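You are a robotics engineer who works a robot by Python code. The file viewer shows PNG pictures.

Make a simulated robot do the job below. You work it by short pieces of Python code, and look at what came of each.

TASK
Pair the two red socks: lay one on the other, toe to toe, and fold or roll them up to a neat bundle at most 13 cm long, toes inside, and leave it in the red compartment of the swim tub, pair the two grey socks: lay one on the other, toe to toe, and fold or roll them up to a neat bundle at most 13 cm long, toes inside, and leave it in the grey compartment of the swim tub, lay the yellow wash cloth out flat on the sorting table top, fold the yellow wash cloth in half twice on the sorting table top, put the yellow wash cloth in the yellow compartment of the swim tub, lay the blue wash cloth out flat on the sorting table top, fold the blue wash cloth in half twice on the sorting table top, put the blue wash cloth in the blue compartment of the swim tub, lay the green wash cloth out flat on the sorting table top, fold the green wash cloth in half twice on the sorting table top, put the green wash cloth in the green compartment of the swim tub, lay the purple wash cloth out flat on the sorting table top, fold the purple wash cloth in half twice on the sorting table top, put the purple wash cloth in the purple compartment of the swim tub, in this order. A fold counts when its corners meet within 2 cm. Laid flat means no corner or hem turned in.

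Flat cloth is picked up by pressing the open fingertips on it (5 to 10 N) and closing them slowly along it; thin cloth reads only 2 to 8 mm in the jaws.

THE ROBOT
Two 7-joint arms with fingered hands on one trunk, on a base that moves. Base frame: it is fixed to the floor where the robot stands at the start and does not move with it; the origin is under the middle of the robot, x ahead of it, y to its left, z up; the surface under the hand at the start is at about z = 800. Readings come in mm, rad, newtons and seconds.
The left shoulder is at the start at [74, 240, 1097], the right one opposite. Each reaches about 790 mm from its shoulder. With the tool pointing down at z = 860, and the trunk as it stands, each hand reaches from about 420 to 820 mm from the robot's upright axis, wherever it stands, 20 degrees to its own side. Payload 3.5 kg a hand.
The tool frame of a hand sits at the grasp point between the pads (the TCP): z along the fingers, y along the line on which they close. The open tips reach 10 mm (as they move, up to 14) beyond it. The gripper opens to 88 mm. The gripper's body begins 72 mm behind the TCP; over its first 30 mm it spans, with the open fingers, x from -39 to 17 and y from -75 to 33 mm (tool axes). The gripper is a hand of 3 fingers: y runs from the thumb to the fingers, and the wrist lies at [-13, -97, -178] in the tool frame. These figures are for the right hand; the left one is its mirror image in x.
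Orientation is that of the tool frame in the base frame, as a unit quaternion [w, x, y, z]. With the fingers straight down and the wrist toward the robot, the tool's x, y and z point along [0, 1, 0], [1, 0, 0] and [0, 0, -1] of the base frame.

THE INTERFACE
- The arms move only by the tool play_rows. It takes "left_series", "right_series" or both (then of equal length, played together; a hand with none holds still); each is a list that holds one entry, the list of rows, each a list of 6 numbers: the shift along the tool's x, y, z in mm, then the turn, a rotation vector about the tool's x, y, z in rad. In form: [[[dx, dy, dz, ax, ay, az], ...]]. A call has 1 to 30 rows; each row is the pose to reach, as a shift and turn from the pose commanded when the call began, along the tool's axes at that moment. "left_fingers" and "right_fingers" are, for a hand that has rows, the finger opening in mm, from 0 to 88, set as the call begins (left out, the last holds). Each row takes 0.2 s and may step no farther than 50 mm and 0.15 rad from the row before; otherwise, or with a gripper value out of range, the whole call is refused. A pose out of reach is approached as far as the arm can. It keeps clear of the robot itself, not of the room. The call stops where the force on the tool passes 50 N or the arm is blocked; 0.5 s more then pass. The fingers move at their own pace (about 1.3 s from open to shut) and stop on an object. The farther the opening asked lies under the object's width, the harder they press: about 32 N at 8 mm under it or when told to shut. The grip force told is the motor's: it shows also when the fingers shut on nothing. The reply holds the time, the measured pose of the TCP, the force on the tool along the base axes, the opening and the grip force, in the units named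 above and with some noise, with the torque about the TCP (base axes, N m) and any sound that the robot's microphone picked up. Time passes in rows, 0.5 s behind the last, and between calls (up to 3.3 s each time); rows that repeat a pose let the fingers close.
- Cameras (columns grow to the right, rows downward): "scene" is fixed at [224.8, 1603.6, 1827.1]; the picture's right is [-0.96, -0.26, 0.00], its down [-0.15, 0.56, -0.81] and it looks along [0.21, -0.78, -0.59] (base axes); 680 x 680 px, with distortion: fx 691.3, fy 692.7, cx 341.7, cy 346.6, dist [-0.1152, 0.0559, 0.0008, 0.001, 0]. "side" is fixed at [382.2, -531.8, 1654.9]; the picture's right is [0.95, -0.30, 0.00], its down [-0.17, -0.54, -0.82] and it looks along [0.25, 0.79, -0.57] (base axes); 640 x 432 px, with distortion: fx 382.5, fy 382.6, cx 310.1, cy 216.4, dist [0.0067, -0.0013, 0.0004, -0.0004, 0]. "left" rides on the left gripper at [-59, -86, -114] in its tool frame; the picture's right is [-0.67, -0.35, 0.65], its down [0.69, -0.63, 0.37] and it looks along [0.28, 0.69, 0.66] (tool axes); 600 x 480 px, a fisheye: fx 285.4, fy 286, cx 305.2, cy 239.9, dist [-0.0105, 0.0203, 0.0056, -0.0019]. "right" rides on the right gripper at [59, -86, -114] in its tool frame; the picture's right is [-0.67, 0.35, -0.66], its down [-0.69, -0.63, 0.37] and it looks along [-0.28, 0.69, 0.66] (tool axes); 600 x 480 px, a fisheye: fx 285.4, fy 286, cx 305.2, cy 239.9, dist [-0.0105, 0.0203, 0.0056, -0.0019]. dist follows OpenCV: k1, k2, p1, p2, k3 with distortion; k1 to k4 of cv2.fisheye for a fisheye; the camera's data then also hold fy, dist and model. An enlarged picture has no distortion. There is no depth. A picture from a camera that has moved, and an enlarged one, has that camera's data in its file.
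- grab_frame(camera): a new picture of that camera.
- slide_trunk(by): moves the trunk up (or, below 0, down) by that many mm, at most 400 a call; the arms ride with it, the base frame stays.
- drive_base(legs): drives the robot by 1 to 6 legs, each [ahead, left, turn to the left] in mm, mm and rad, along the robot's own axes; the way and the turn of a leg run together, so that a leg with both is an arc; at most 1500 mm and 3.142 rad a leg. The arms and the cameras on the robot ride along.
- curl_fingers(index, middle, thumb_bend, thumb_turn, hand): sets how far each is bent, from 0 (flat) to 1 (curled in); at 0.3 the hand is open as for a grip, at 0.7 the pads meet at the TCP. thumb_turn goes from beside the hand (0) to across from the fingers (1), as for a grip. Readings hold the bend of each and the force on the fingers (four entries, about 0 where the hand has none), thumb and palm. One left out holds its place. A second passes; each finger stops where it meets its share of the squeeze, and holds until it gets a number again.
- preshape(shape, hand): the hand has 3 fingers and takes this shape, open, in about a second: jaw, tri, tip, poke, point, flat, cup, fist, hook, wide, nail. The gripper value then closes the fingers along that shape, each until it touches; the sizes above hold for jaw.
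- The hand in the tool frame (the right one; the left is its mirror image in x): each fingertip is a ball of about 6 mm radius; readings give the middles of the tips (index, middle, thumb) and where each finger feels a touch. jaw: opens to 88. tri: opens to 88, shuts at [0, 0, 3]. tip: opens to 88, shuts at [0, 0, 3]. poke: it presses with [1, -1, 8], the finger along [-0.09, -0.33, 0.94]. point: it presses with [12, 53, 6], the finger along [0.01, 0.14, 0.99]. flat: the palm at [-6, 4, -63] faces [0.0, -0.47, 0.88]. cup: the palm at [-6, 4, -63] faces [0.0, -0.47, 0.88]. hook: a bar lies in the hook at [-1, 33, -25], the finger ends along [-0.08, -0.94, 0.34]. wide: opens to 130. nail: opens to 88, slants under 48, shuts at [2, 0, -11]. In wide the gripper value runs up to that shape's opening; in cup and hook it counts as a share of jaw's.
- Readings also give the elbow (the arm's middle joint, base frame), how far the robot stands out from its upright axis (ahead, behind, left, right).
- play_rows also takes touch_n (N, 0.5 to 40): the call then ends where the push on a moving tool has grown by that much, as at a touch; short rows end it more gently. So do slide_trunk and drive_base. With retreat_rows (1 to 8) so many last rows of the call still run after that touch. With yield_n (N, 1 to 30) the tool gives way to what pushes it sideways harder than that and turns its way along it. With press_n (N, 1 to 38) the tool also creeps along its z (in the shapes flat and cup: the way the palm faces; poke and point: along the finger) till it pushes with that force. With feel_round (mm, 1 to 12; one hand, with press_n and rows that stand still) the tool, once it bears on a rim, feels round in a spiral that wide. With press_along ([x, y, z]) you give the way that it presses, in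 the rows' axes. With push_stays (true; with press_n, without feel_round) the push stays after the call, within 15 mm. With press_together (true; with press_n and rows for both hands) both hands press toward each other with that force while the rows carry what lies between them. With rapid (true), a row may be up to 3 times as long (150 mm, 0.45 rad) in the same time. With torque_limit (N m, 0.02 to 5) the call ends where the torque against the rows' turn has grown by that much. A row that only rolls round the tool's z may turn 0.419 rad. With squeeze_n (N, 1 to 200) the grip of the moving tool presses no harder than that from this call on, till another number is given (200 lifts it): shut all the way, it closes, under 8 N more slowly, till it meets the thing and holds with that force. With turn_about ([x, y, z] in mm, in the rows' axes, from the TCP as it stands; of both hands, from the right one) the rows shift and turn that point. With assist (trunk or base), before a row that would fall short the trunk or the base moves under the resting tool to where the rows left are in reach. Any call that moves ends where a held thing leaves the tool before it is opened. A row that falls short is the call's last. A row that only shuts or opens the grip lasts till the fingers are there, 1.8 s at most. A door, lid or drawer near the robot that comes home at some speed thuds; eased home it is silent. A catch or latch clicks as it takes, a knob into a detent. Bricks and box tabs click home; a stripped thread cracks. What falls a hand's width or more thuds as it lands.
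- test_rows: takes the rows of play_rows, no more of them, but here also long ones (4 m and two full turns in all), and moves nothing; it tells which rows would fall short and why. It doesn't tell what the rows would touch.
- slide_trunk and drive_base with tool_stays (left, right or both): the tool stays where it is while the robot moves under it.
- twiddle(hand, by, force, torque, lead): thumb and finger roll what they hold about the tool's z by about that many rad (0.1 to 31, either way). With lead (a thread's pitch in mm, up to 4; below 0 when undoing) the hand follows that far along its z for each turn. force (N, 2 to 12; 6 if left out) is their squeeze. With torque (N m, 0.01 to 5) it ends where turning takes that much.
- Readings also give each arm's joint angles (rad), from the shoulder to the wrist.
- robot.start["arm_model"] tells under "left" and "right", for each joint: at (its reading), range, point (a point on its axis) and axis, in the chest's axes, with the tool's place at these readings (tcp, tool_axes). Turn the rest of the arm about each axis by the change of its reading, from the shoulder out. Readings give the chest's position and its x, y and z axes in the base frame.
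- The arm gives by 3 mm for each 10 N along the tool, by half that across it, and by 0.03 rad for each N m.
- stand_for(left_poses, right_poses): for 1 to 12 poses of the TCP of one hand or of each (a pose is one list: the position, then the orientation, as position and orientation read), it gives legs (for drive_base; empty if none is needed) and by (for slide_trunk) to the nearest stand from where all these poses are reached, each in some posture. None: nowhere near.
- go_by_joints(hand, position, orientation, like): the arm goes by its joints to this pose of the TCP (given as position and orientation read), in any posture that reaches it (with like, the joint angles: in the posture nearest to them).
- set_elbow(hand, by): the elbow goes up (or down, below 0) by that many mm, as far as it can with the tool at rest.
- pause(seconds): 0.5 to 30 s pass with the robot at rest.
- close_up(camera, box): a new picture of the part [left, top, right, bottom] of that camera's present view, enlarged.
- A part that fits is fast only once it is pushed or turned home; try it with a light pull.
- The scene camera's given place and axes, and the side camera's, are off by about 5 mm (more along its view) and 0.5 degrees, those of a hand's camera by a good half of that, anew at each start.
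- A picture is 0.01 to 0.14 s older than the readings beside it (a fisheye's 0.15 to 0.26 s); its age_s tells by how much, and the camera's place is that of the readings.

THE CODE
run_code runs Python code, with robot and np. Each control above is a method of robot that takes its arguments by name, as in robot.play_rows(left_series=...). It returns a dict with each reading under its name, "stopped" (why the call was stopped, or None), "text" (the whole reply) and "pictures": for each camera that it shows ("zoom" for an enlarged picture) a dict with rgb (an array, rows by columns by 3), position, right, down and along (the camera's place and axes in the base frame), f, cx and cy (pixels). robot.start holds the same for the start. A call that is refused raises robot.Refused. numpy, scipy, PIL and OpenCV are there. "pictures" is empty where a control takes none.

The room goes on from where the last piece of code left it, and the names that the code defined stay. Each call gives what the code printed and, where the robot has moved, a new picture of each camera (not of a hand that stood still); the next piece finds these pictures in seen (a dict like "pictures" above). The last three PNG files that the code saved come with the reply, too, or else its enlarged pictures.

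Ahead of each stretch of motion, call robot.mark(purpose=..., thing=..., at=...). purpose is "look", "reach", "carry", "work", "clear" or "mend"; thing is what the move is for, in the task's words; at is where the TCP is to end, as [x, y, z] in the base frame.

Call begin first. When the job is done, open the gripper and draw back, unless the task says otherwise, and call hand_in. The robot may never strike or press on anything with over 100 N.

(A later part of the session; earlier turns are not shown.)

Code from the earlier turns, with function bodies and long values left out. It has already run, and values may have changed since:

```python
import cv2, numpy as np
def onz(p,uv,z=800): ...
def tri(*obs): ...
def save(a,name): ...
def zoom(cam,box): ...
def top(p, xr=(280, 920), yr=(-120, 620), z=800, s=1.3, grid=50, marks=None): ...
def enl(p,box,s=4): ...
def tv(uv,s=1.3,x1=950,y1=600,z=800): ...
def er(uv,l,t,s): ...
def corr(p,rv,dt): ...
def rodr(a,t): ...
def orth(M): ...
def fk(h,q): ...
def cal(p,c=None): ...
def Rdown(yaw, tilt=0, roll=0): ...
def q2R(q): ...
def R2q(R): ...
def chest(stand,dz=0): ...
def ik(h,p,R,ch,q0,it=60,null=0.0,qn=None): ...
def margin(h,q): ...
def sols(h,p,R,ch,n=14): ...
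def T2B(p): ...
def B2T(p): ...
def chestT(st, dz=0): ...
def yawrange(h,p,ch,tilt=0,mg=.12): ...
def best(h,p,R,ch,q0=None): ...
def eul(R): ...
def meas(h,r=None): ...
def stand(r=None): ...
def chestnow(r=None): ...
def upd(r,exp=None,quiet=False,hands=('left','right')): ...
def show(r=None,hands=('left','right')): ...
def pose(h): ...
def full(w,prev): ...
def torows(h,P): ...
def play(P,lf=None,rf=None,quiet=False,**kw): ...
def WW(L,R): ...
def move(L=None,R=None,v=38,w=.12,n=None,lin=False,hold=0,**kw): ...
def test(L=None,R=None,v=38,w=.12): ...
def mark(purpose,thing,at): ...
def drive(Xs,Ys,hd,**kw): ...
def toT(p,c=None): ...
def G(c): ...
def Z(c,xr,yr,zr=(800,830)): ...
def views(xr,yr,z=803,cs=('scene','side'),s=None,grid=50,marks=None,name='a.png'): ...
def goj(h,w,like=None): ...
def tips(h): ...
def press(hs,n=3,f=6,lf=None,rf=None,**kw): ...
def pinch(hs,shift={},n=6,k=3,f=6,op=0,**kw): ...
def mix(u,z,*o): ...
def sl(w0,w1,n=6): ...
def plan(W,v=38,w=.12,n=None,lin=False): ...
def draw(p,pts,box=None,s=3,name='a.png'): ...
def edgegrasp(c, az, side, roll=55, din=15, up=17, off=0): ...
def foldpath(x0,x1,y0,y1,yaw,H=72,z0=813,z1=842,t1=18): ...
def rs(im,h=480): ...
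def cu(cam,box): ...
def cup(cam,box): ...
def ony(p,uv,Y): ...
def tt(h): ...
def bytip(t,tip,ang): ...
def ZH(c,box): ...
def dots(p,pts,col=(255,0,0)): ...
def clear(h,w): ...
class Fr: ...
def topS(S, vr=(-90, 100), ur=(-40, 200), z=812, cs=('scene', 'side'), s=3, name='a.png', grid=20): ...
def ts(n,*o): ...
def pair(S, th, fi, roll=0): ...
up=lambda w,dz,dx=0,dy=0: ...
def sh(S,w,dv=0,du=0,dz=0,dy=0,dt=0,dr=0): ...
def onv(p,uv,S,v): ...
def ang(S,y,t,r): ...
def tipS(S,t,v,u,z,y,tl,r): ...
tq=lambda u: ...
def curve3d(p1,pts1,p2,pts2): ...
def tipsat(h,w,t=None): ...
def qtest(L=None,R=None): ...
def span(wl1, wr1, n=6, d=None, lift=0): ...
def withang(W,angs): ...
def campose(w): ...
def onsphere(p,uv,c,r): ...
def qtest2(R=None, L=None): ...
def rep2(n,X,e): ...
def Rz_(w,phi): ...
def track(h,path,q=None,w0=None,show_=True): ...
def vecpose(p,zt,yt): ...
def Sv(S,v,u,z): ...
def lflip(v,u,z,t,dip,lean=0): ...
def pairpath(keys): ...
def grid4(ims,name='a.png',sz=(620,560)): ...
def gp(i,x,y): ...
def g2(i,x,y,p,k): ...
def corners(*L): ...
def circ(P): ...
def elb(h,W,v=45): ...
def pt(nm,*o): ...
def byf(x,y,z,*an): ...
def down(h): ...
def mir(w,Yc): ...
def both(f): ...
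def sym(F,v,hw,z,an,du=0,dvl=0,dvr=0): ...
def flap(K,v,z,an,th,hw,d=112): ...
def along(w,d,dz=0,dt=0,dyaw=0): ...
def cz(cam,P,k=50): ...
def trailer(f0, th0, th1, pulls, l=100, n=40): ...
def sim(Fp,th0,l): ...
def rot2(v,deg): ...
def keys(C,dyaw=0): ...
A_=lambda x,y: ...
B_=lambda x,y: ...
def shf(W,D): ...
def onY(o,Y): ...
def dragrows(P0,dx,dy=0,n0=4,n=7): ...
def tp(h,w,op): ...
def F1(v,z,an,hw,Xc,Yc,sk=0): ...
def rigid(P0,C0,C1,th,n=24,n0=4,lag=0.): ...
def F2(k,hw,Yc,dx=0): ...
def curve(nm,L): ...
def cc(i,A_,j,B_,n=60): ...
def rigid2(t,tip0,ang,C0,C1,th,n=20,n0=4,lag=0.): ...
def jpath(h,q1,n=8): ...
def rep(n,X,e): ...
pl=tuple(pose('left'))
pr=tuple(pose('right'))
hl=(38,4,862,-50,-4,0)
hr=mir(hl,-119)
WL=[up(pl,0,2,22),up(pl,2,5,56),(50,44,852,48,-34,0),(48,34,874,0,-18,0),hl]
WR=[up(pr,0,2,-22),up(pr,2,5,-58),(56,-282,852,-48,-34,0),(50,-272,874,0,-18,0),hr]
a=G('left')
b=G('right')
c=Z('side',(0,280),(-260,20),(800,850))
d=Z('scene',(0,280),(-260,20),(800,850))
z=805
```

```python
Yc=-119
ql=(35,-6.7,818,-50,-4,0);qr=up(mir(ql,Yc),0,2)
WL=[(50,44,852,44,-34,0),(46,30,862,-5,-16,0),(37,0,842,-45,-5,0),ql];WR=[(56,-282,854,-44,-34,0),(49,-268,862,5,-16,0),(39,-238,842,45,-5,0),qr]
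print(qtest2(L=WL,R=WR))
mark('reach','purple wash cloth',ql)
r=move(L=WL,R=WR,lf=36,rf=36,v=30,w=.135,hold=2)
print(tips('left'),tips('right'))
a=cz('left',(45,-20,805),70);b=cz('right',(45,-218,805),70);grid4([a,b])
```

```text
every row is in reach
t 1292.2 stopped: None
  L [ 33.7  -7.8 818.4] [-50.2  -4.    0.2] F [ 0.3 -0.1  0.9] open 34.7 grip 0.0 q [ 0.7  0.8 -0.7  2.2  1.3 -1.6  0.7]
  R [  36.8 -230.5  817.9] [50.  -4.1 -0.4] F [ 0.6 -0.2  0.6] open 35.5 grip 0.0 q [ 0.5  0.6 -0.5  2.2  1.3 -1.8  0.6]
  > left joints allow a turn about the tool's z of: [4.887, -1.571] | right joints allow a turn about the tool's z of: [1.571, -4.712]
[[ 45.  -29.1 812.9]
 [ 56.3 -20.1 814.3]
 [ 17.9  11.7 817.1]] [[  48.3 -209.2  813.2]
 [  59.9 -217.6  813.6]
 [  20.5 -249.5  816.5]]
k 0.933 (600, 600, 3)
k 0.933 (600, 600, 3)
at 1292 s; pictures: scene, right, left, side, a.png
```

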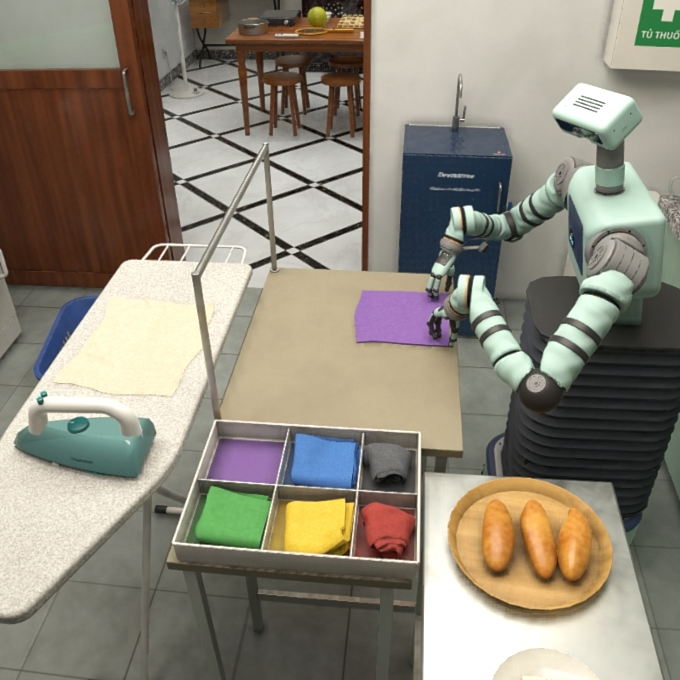

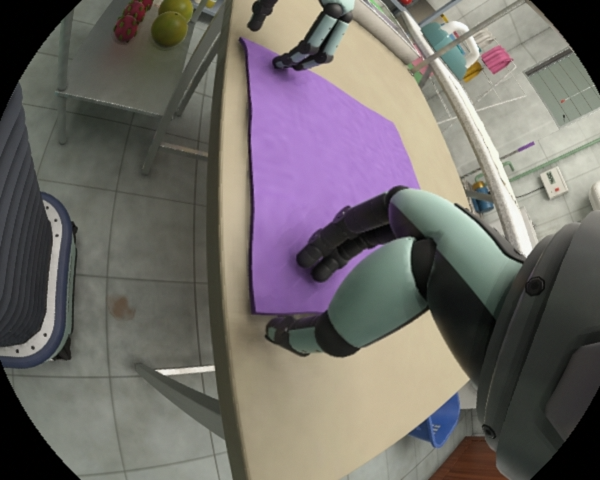

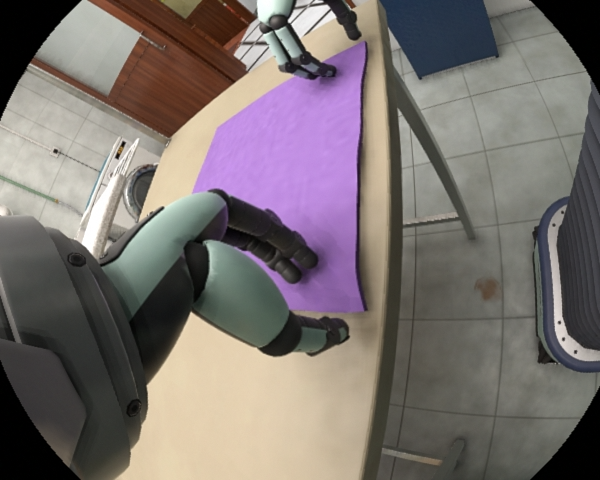

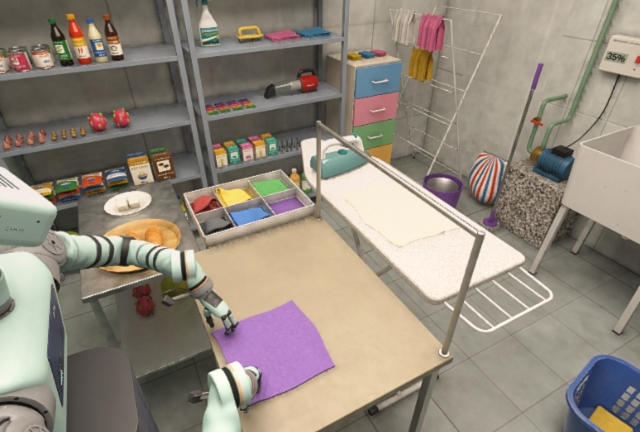

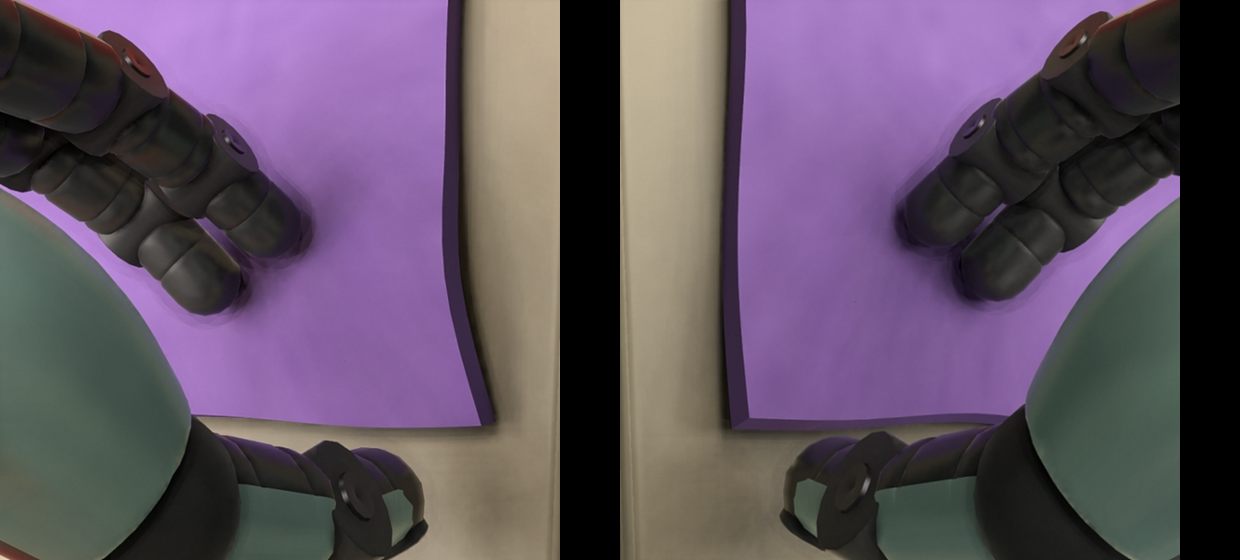

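```python
mark('work','purple wash cloth',up(ql,0,-39))
r=play({'left':dragrows(pose('left'),-39,0,n0=5,n=9),'right':dragrows(pose('right'),-41,0,n0=5,n=9)},press_n=3,press_along=down('left'))
print(tips('left'),tips('right'))
a=G('left');b=G('right');c=Z('side',(-40,240),(-260,20),(790,850));d=Z('scene',(-40,240),(-260,20),(790,850))
grid4([a,b,c,d]);KS=[min(620/p['rgb'].shape[1],560/p['rgb'].shape[0]) for p in (a,b,c,d)]
```

```text
t 1295.5 stopped: None
  L [ -5.2  -6.7 816.9] [-50.   -3.9   0.1] F [-0.1 -0.2  2.2] open 35.9 grip 0.1 q [ 0.6  0.8 -0.7  2.3  1.2 -1.6  0.8]
  R [  -5.5 -229.7  814.6] [50.  -3.9 -0.2] F [0.5 0.3 3.4] open 36.3 grip 0.1 q [ 0.5  0.7 -0.5  2.3  1.3 -1.8  0.7]
  > left joints allow a turn about the tool's z of: [4.887, -1.047] | right joints allow a turn about the tool's z of: [1.571, -4.887]
[[  6.2 -27.9 811.5]
 [ 17.4 -18.9 812.8]
 [-21.   12.8 815.6]] [[   6.  -208.4  810. ]
 [  16.8 -218.2  810.1]
 [ -21.7 -248.8  813.1]]
k 1.033 (480, 600, 3)
k 1.033 (480, 600, 3)
k 0.969 (435, 640, 3)
k 0.824 (680, 680, 3)
at 1296 s; pictures: scene, right, left, side, a.png
```

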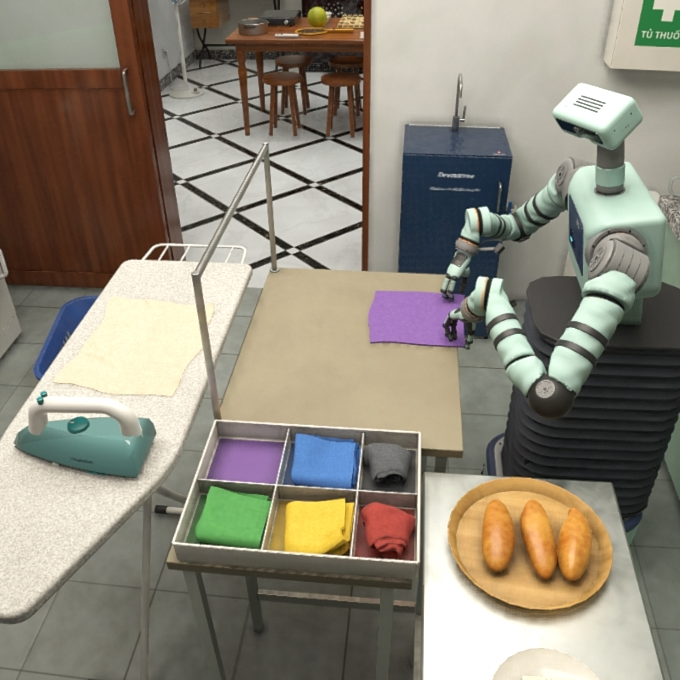

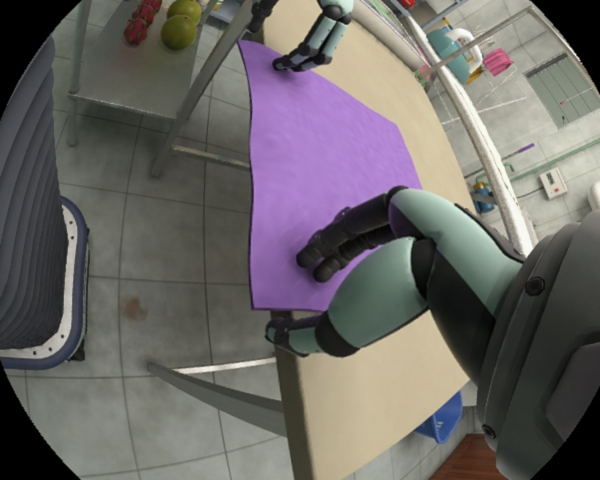

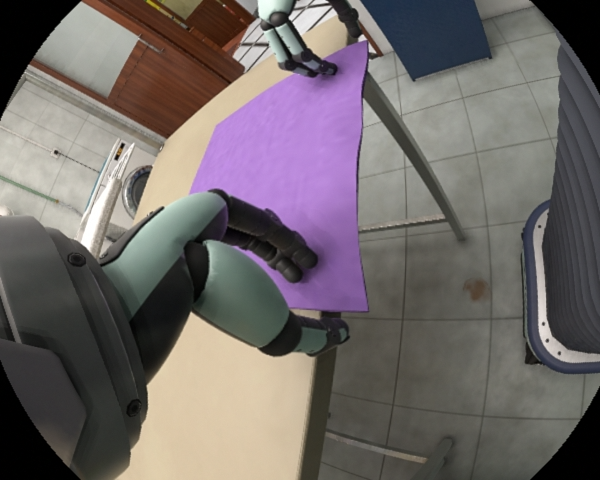

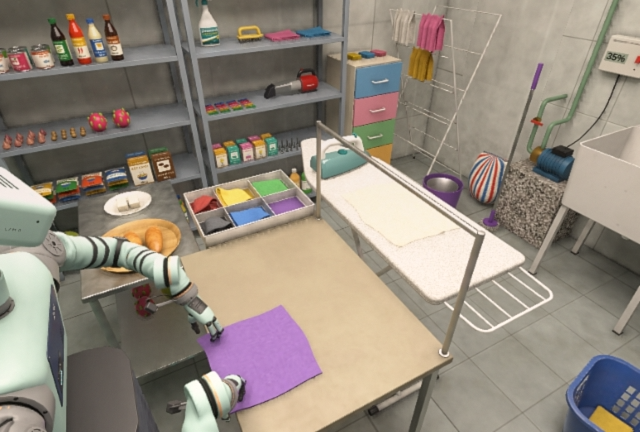

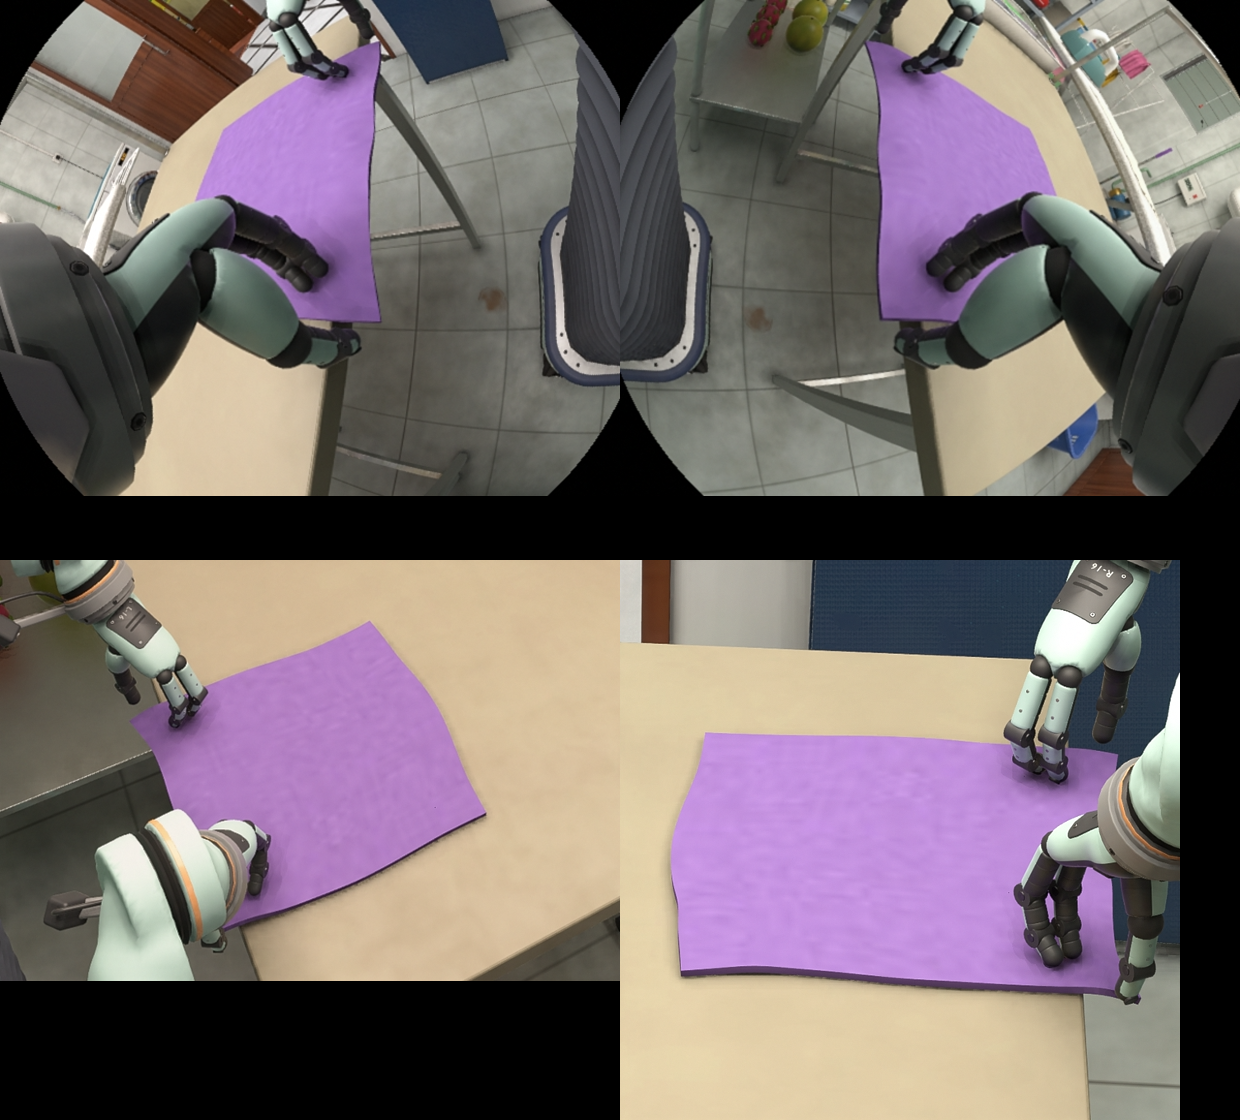

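```python
print('NL',pt('NL',gp(0,379,321),gp(1,867,42),gp(2,131,720)));print(pt('NR',gp(1,880,319),gp(0,379,42),gp(3,1117,754)))
eR=-237;eL=0
WR=[(-11,eR+8,817,58,8,0),(-14,eR+9,806,72,30,0),(-13,eR+24,803,77,38,0)]
WL=[(-11,eL-9,817,-58,8,0),(-14,eL-10,806,-72,30,0),(-13,eL-24,803,-77,38,0)]
for w in WR:print(tp('right',w,50).round())
print(qtest2(R=WR),qtest2(L=WL))
mark('reach','purple wash cloth',WR[-1])
r=move(R=WR,rf=50,v=14,w=.11,hold=1)
print(tips('right'),B2T(r['right_elbow']))
a=G('left');b=G('right');c=cz('right',(-13,-214,803),70);d=Z('scene',(-40,240),(-260,20),(790,850))
grid4([a,b,c,d]);KS=[min(620/p['rgb'].shape[1],560/p['rgb'].shape[0]) for p in (a,b,c,d)]
```

```text
NL [-30.   1. 796.] [1.1, 1.1, 0.1]
NL [-30.4   1.2 796.4]
NR [ -29. -237.  805.] [0.6, 2.2, 2.3]
[ -29.5 -237.1  805. ]
[[   2. -199.  818.]
 [  13. -207.  818.]
 [ -27. -255.  810.]]
[[ -10. -199.  819.]
 [   4. -203.  819.]
 [ -22. -253.  788.]]
[[ -12. -186.  820.]
 [   2. -189.  820.]
 [ -18. -235.  781.]]
every row is in reach every row is in reach
t 1298.3 stopped: None
  R [ -11.7 -214.3  802.8] [77.2 37.8 -0.1] F [-0.5 -0.1 -0.3] open 50.3 grip 0.0 q [ 0.1  0.6 -0.3  2.   2.  -1.1 -0.8]
  > right joints allow a turn about the tool's z of: [1.571, -3.665]
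[[ -10.3 -187.6  819.5]
 [   2.9 -189.5  818.2]
 [ -17.1 -237.1  780.6]] [-302.4 -519.3  859.6]
k 1.033 (480, 600, 3)
k 1.033 (480, 600, 3)
k 0.933 (600, 600, 3)
k 0.824 (680, 680, 3)
at 1298 s; pictures: scene, right, side, a.png
```

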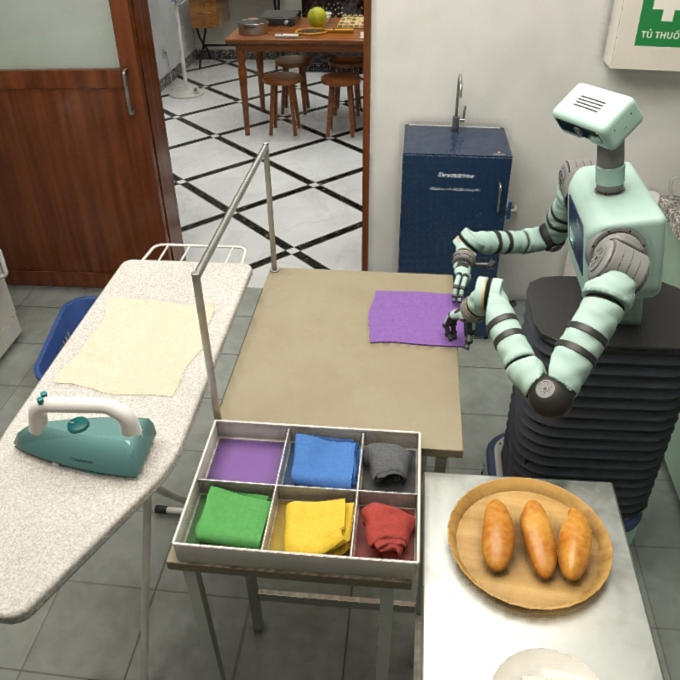

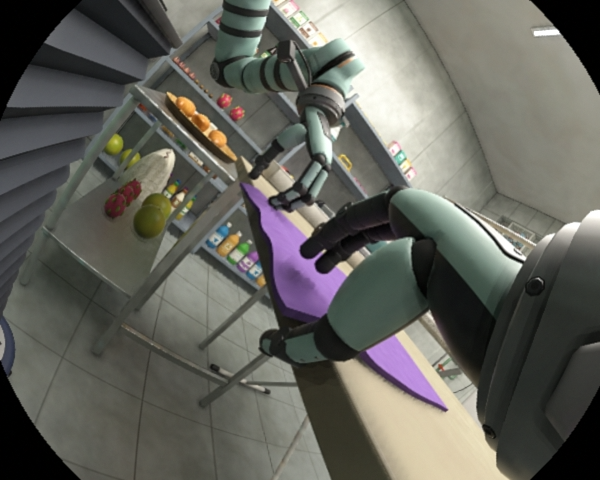

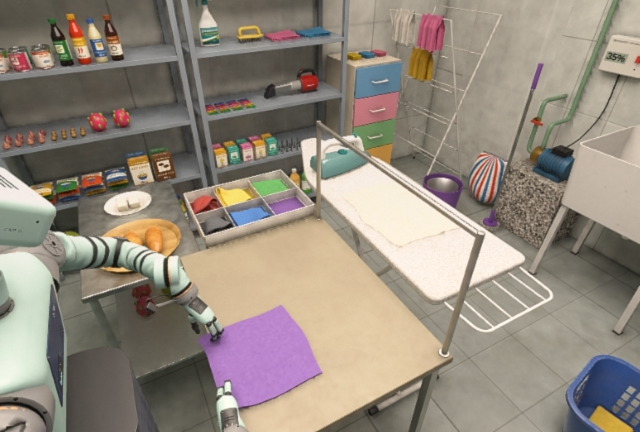

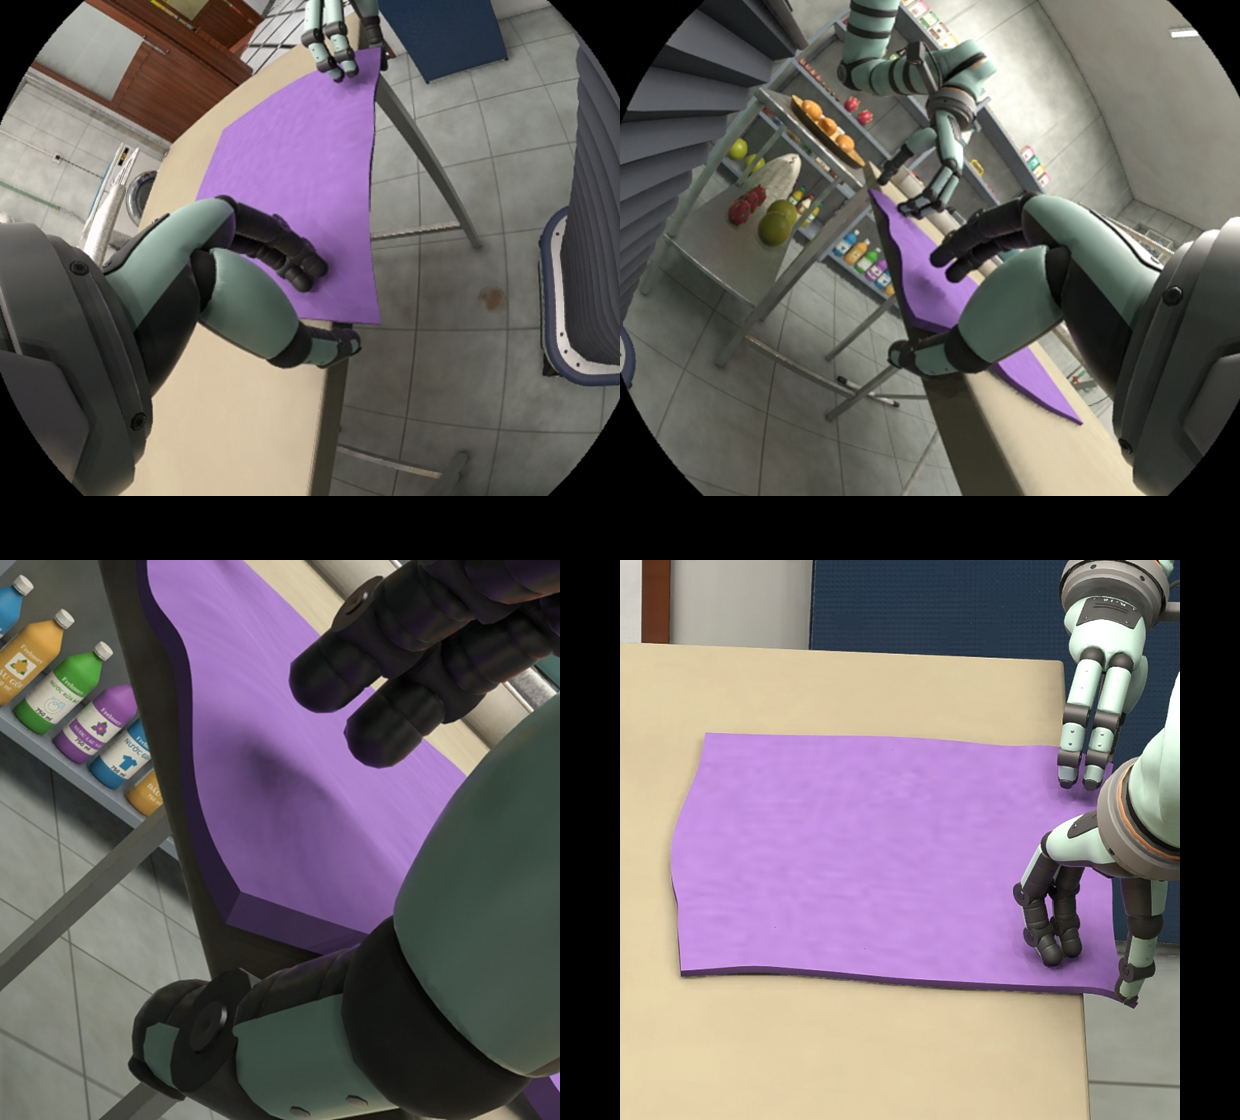

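```python
r=move(R=[up(WR[-1],12)],rf=0,n=5,lin=True,hold=3)
mark('reach','purple wash cloth',WL[-1])
r=move(L=WL,lf=50,v=14,w=.11,hold=1)
print(tips('left'),B2T(r['left_elbow']));show()
a=G('left');b=G('right');c=cz('left',(-13,-24,803),70);d=cz('right',(-13,-214,812),70)
grid4([a,b,c,d]);KS=[min(620/p['rgb'].shape[1],560/p['rgb'].shape[0]) for p in (a,b,c,d)]
```

```text
t 1300.4 stopped: None
  R [ -15.1 -211.1  815.2] [77.2 37.8 -0.1] F [-1.2  0.2  0.6] open 0.3 grip 21.9 q [ 0.1  0.6 -0.3  2.1  2.  -1.1 -0.8]
  > right joints allow a turn about the tool's z of: [1.571, -3.84]
t 1303.1 stopped: None
  L [-13.9 -25.5 799.4] [-77.   38.1   0. ] F [-0.  -0.1 -0.2] open 51.8 grip 0.0 q [ 0.2  0.8 -0.5  2.   2.  -0.8 -1. ]
  > left joints allow a turn about the tool's z of: [5.585, -0.349]
[[-13.  -52.2 816.2]
 [  0.6 -49.4 816.1]
 [-19.   -3.4 777.7]] [-270.5  335.3  898.8]
t 1303.1 stopped: None
  L [-13.9 -25.5 799.4] [-77.   38.1   0. ] F [-0.  -0.1 -0.2] open 51.8 grip 0.0 q [ 0.2  0.8 -0.5  2.   2.  -0.8 -1. ]
  R [ -14.8 -211.   815.7] [77.1 37.8  0. ] F [0.5 0.1 0.2] open 0.3 grip 31.8 q [ 0.1  0.6 -0.3  2.1  2.  -1.1 -0.8]
  > left joints allow a turn about the tool's z of: [5.585, -0.349]
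k 1.033 (480, 600, 3)
k 1.033 (480, 600, 3)
k 0.933 (600, 600, 3)
k 0.933 (600, 600, 3)
at 1303 s; pictures: scene, right, left, side, a.png
```

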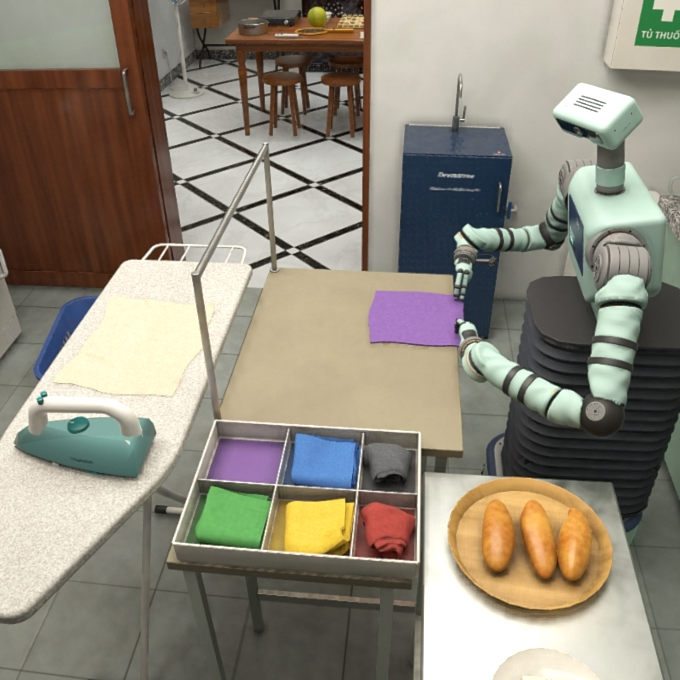

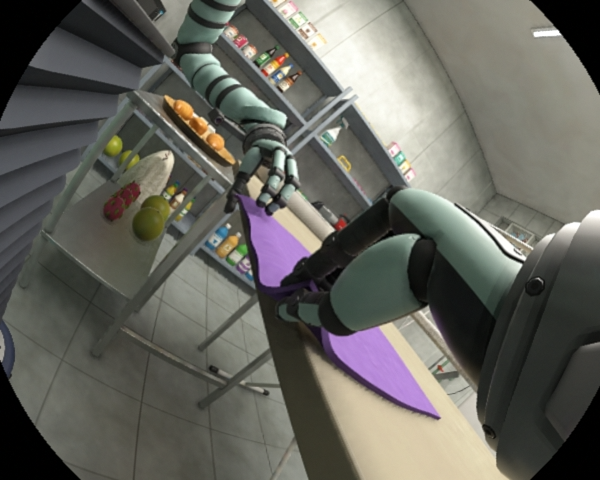

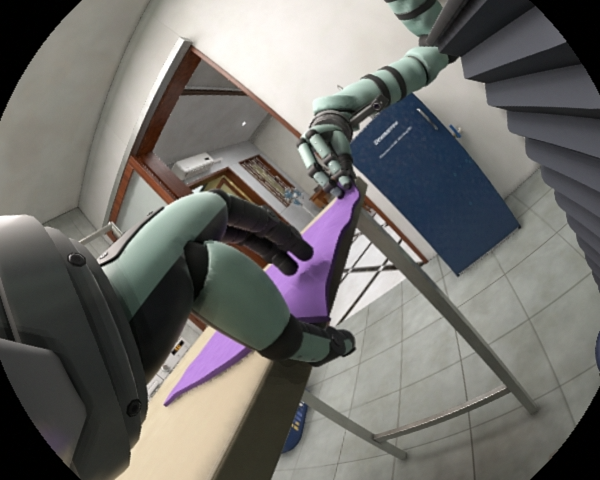

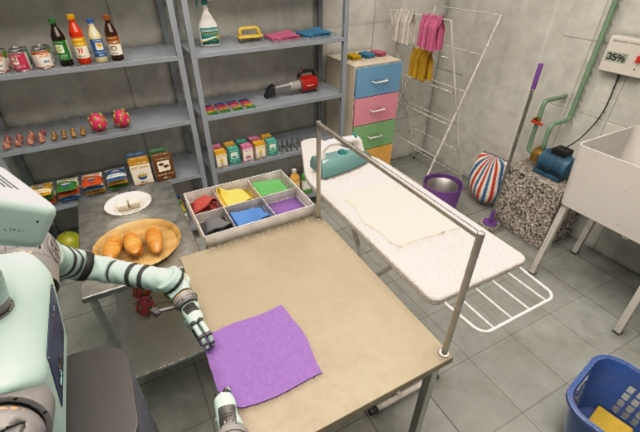

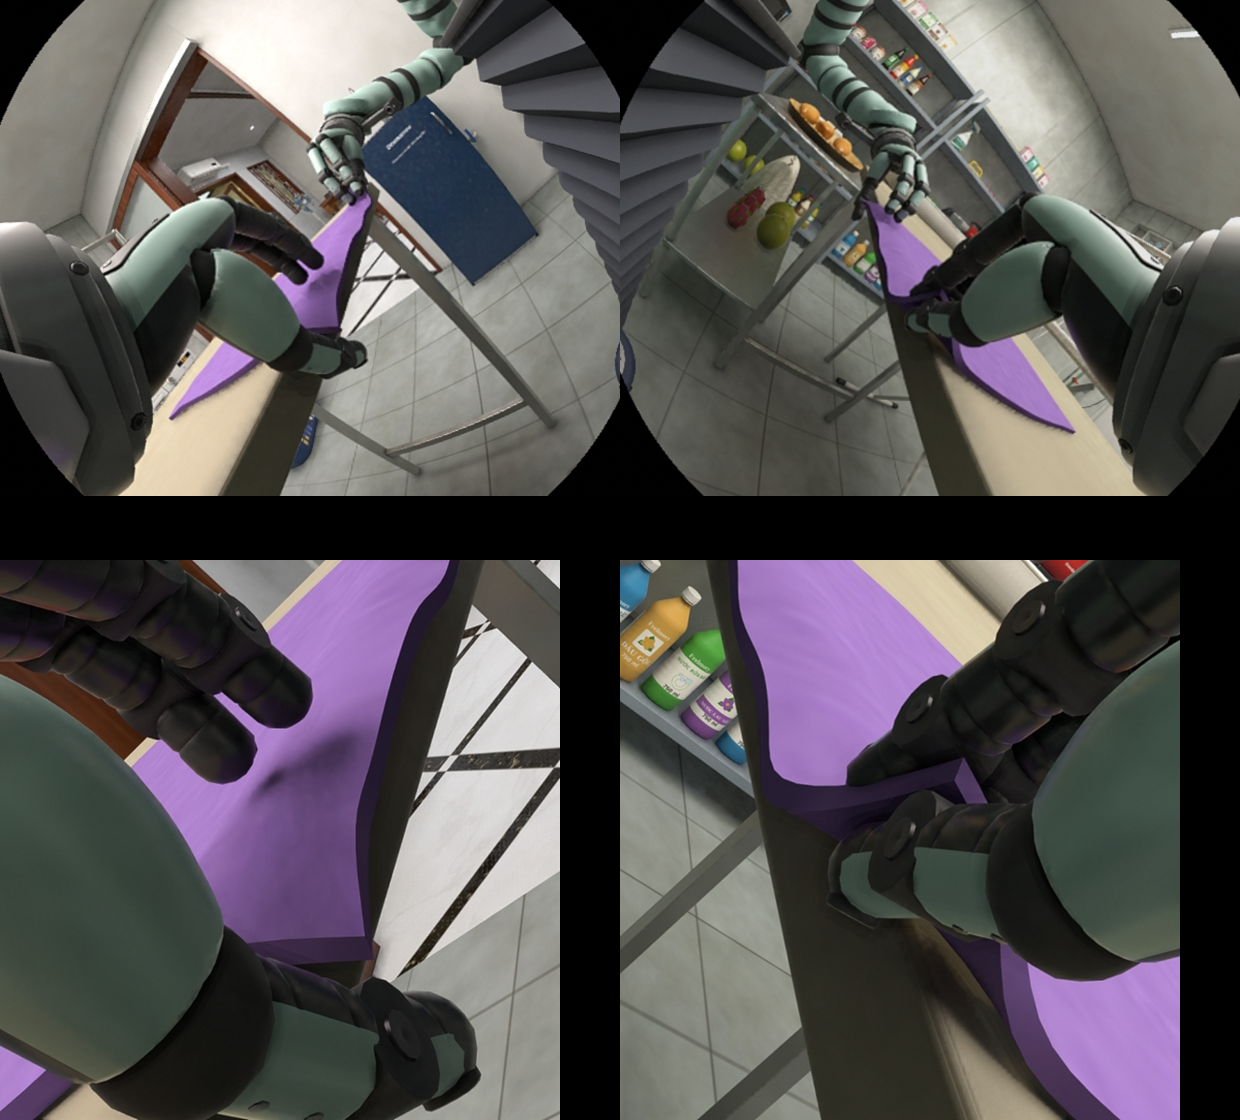

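```python
d=cz('right',(-20,-15,800),25);e_=Z('side',(-40,30),(-60,20),(780,830))
grid4([e_,b,c,d]);a=e_;KS=[min(620/p['rgb'].shape[1],560/p['rgb'].shape[0]) for p in (a,b,c,d)]
print(onY(gp(2,362,937),0).round(),onY(gp(2,356,830),-24).round(),onY(gp(2,356,830),-32).round(),onY(gp(2,390,670),-60).round());print(c['position'])
```

```text
k 0.969 (435, 640, 3)
k 1.033 (480, 600, 3)
k 0.933 (600, 600, 3)
k 0.933 (600, 600, 3)
[-27.   0. 792.] [-21. -24. 796.] [-16. -32. 793.] [-26. -60. 803.]
[-105.3   99.9  836. ]
at 1303 s; pictures: a.png
```

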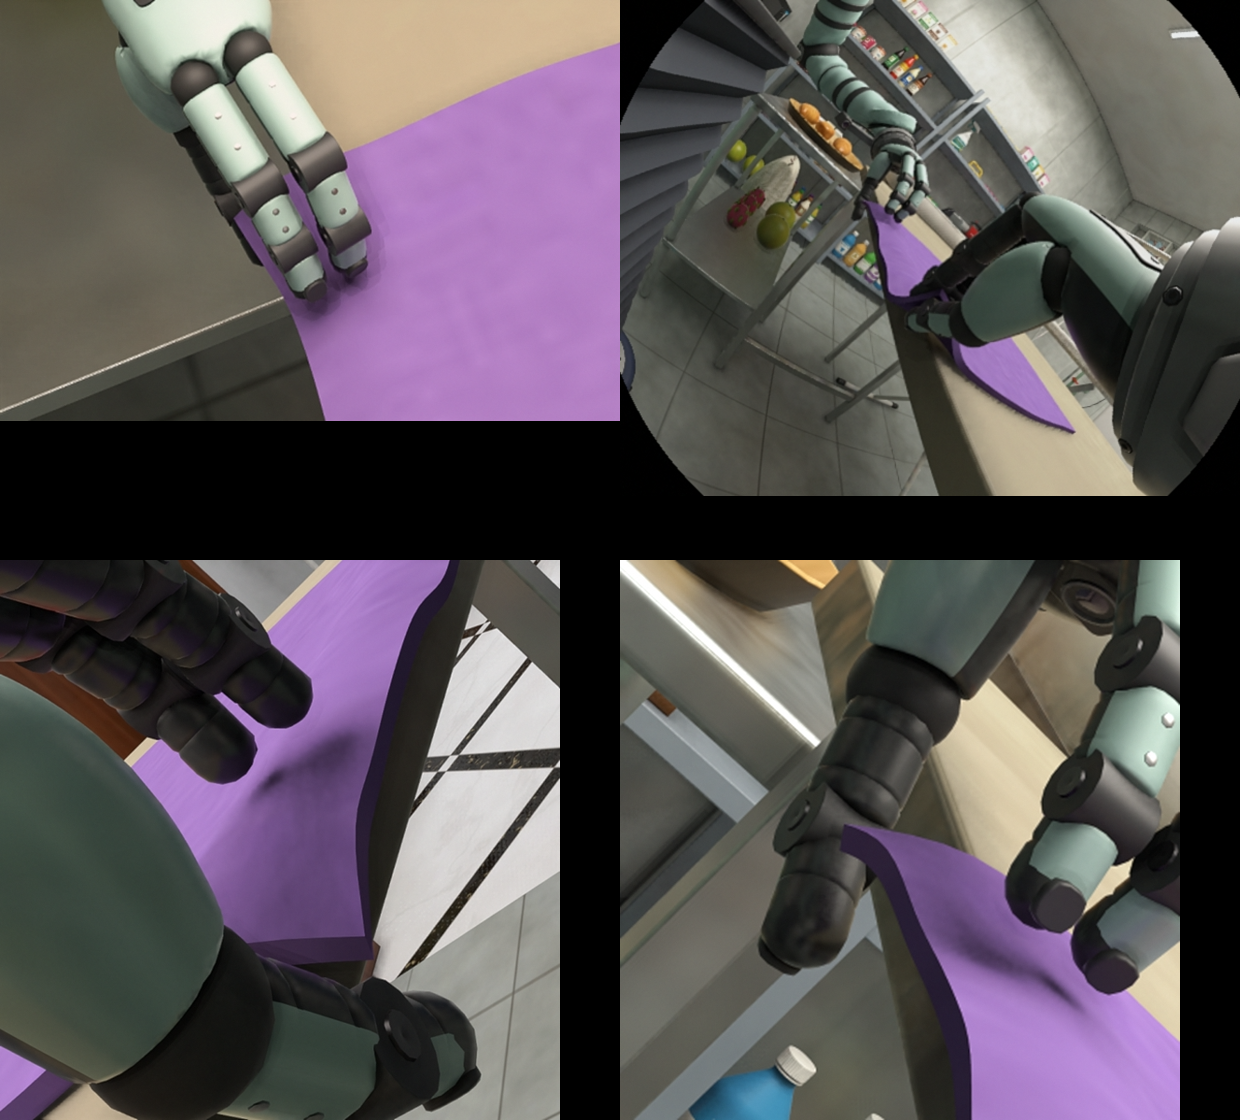

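```python
w=WL[-1]
P=np.array([up(w,dz,dx,dy) for dz,dx,dy in [(2,1,.5),(5,2,1),(8,3.5,1),(11,4.5,1),(13,5,1),(13,5,1),(13,5,1),(13,5,1),(13,5,1)]],float)
r=play({'left':P},lf=0)
a=cz('left',(-10,-24,812),70);b=cz('right',(-10,-24,812),30);c=Z('side',(-40,240),(-260,20),(790,850));d=Z('scene',(-40,240),(-260,20),(790,850))
grid4([a,b,c,d]);KS=[min(620/p['rgb'].shape[1],560/p['rgb'].shape[0]) for p in (a,b,c,d)];print(tips('left'))
```

```text
t 1305.4 stopped: None
  L [ -9.  -23.3 816.4] [-77.1  38.    0.2] F [0.4 0.4 0.1] open 0.0 grip 22.1 q [ 0.2  0.9 -0.5  2.1  2.  -0.8 -0.9]
  > left joints allow a turn about the tool's z of: [5.585, -0.349]
k 0.933 (600, 600, 3)
k 0.933 (600, 600, 3)
k 0.969 (435, 640, 3)
k 0.824 (680, 680, 3)
[[-12.9 -29.1 814.9]
 [  2.  -26.  814.6]
 [-10.2 -17.2 806.6]]
at 1306 s; pictures: scene, left, side, a.png
```

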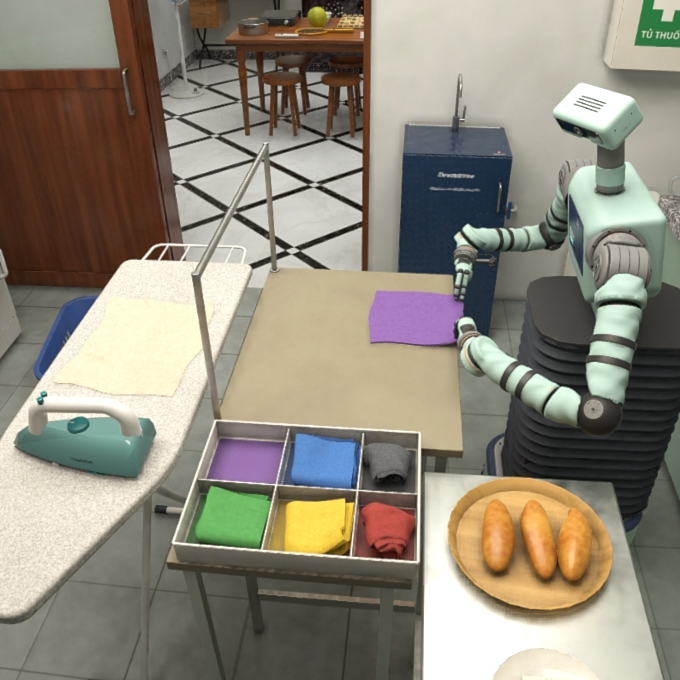

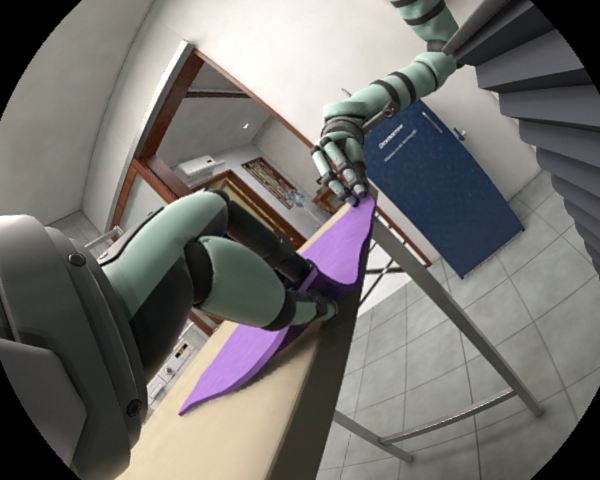

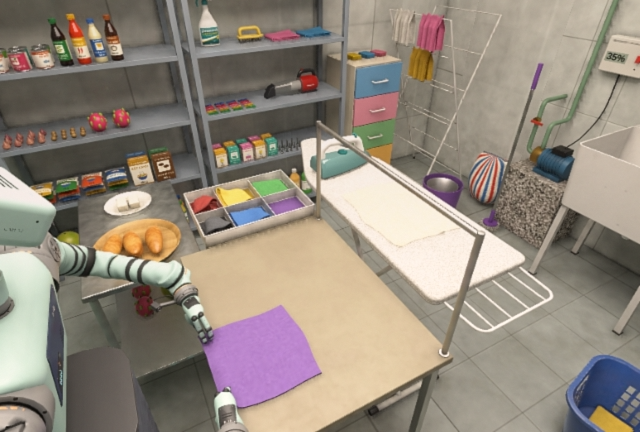

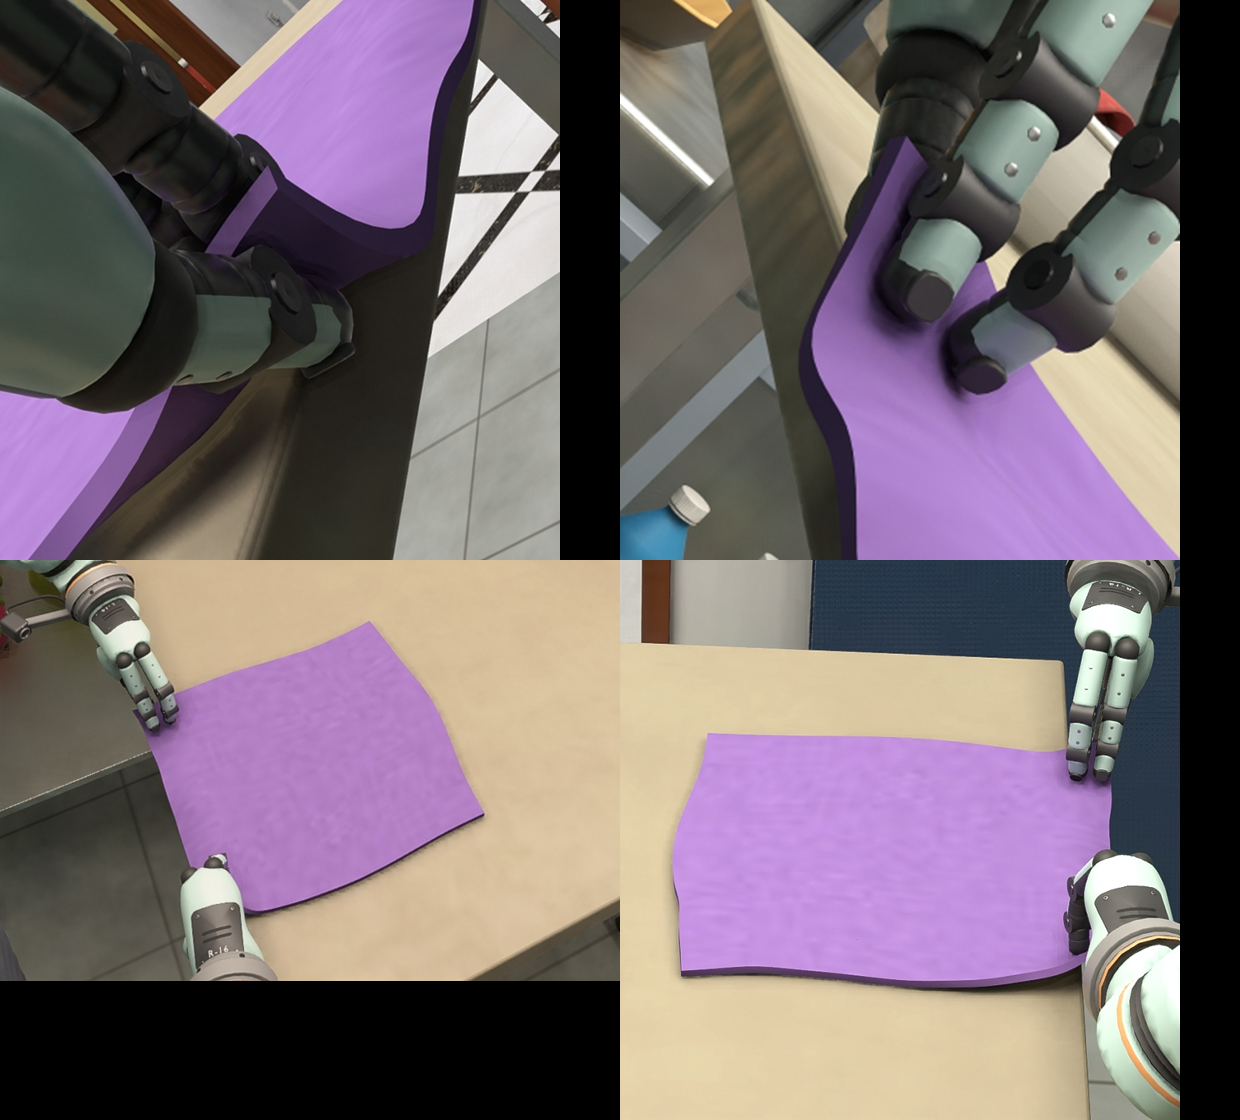

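```python
FL=(onz(*gp(2,370,621),805)+onz(*gp(3,681,971),805))/2;FR=(onz(*gp(2,484,814),805)+onz(*gp(3,708,733),805))/2;print(FL.round(),FR.round())
Xc=(FL[0]+FR[0])/2-117
K1=[(-92,848,(-66,32,-12),94,0),(-48,885,(-38,18,-32),94,1),(16,898,(0,0,-42),94.5,3),(57,885,(25,-21,-32),95,6),(82,862,(40,-33,-16),95,8),(92,845,(47,-39,-6),95,8)]
W=[F1(v,z,an,hw,Xc,-118+s) for v,z,an,hw,s in K1];WL=[w[0] for w in W];WR=[w[1] for w in W]
print(Xc,np.round(WL),qtest2(L=WL,R=WR));elb('left',WL);elb('right',WR);
```

```text
[217.   3. 805.] [ 216. -243.  805.]
99.48881277534952 [[  7. -24. 848. -66.  32. -12.]
 [ 51. -23. 885. -38.  18. -32.]
 [115. -20. 898.   0.   0. -42.]
 [156. -17. 885.  25. -21. -32.]
 [181. -15. 862.  40. -33. -16.]
 [191. -15. 845.  47. -39.  -6.]] every row is in reach
left elbow lowest [-267.  326.  891.    0.] end [ -17.  226. 1076.    0.] maxerr 0.0 q [ 1.4  0.7 -1.2  1.3  2.  -1.7  2.2]
right elbow lowest [-285. -536.  870.    0.] end [ -15. -448. 1074.    0.] maxerr 0.0 q [ 1.4  0.7 -1.2  1.3  2.  -1.7  2.2]
at 1306 s; pictures: scene, side
```

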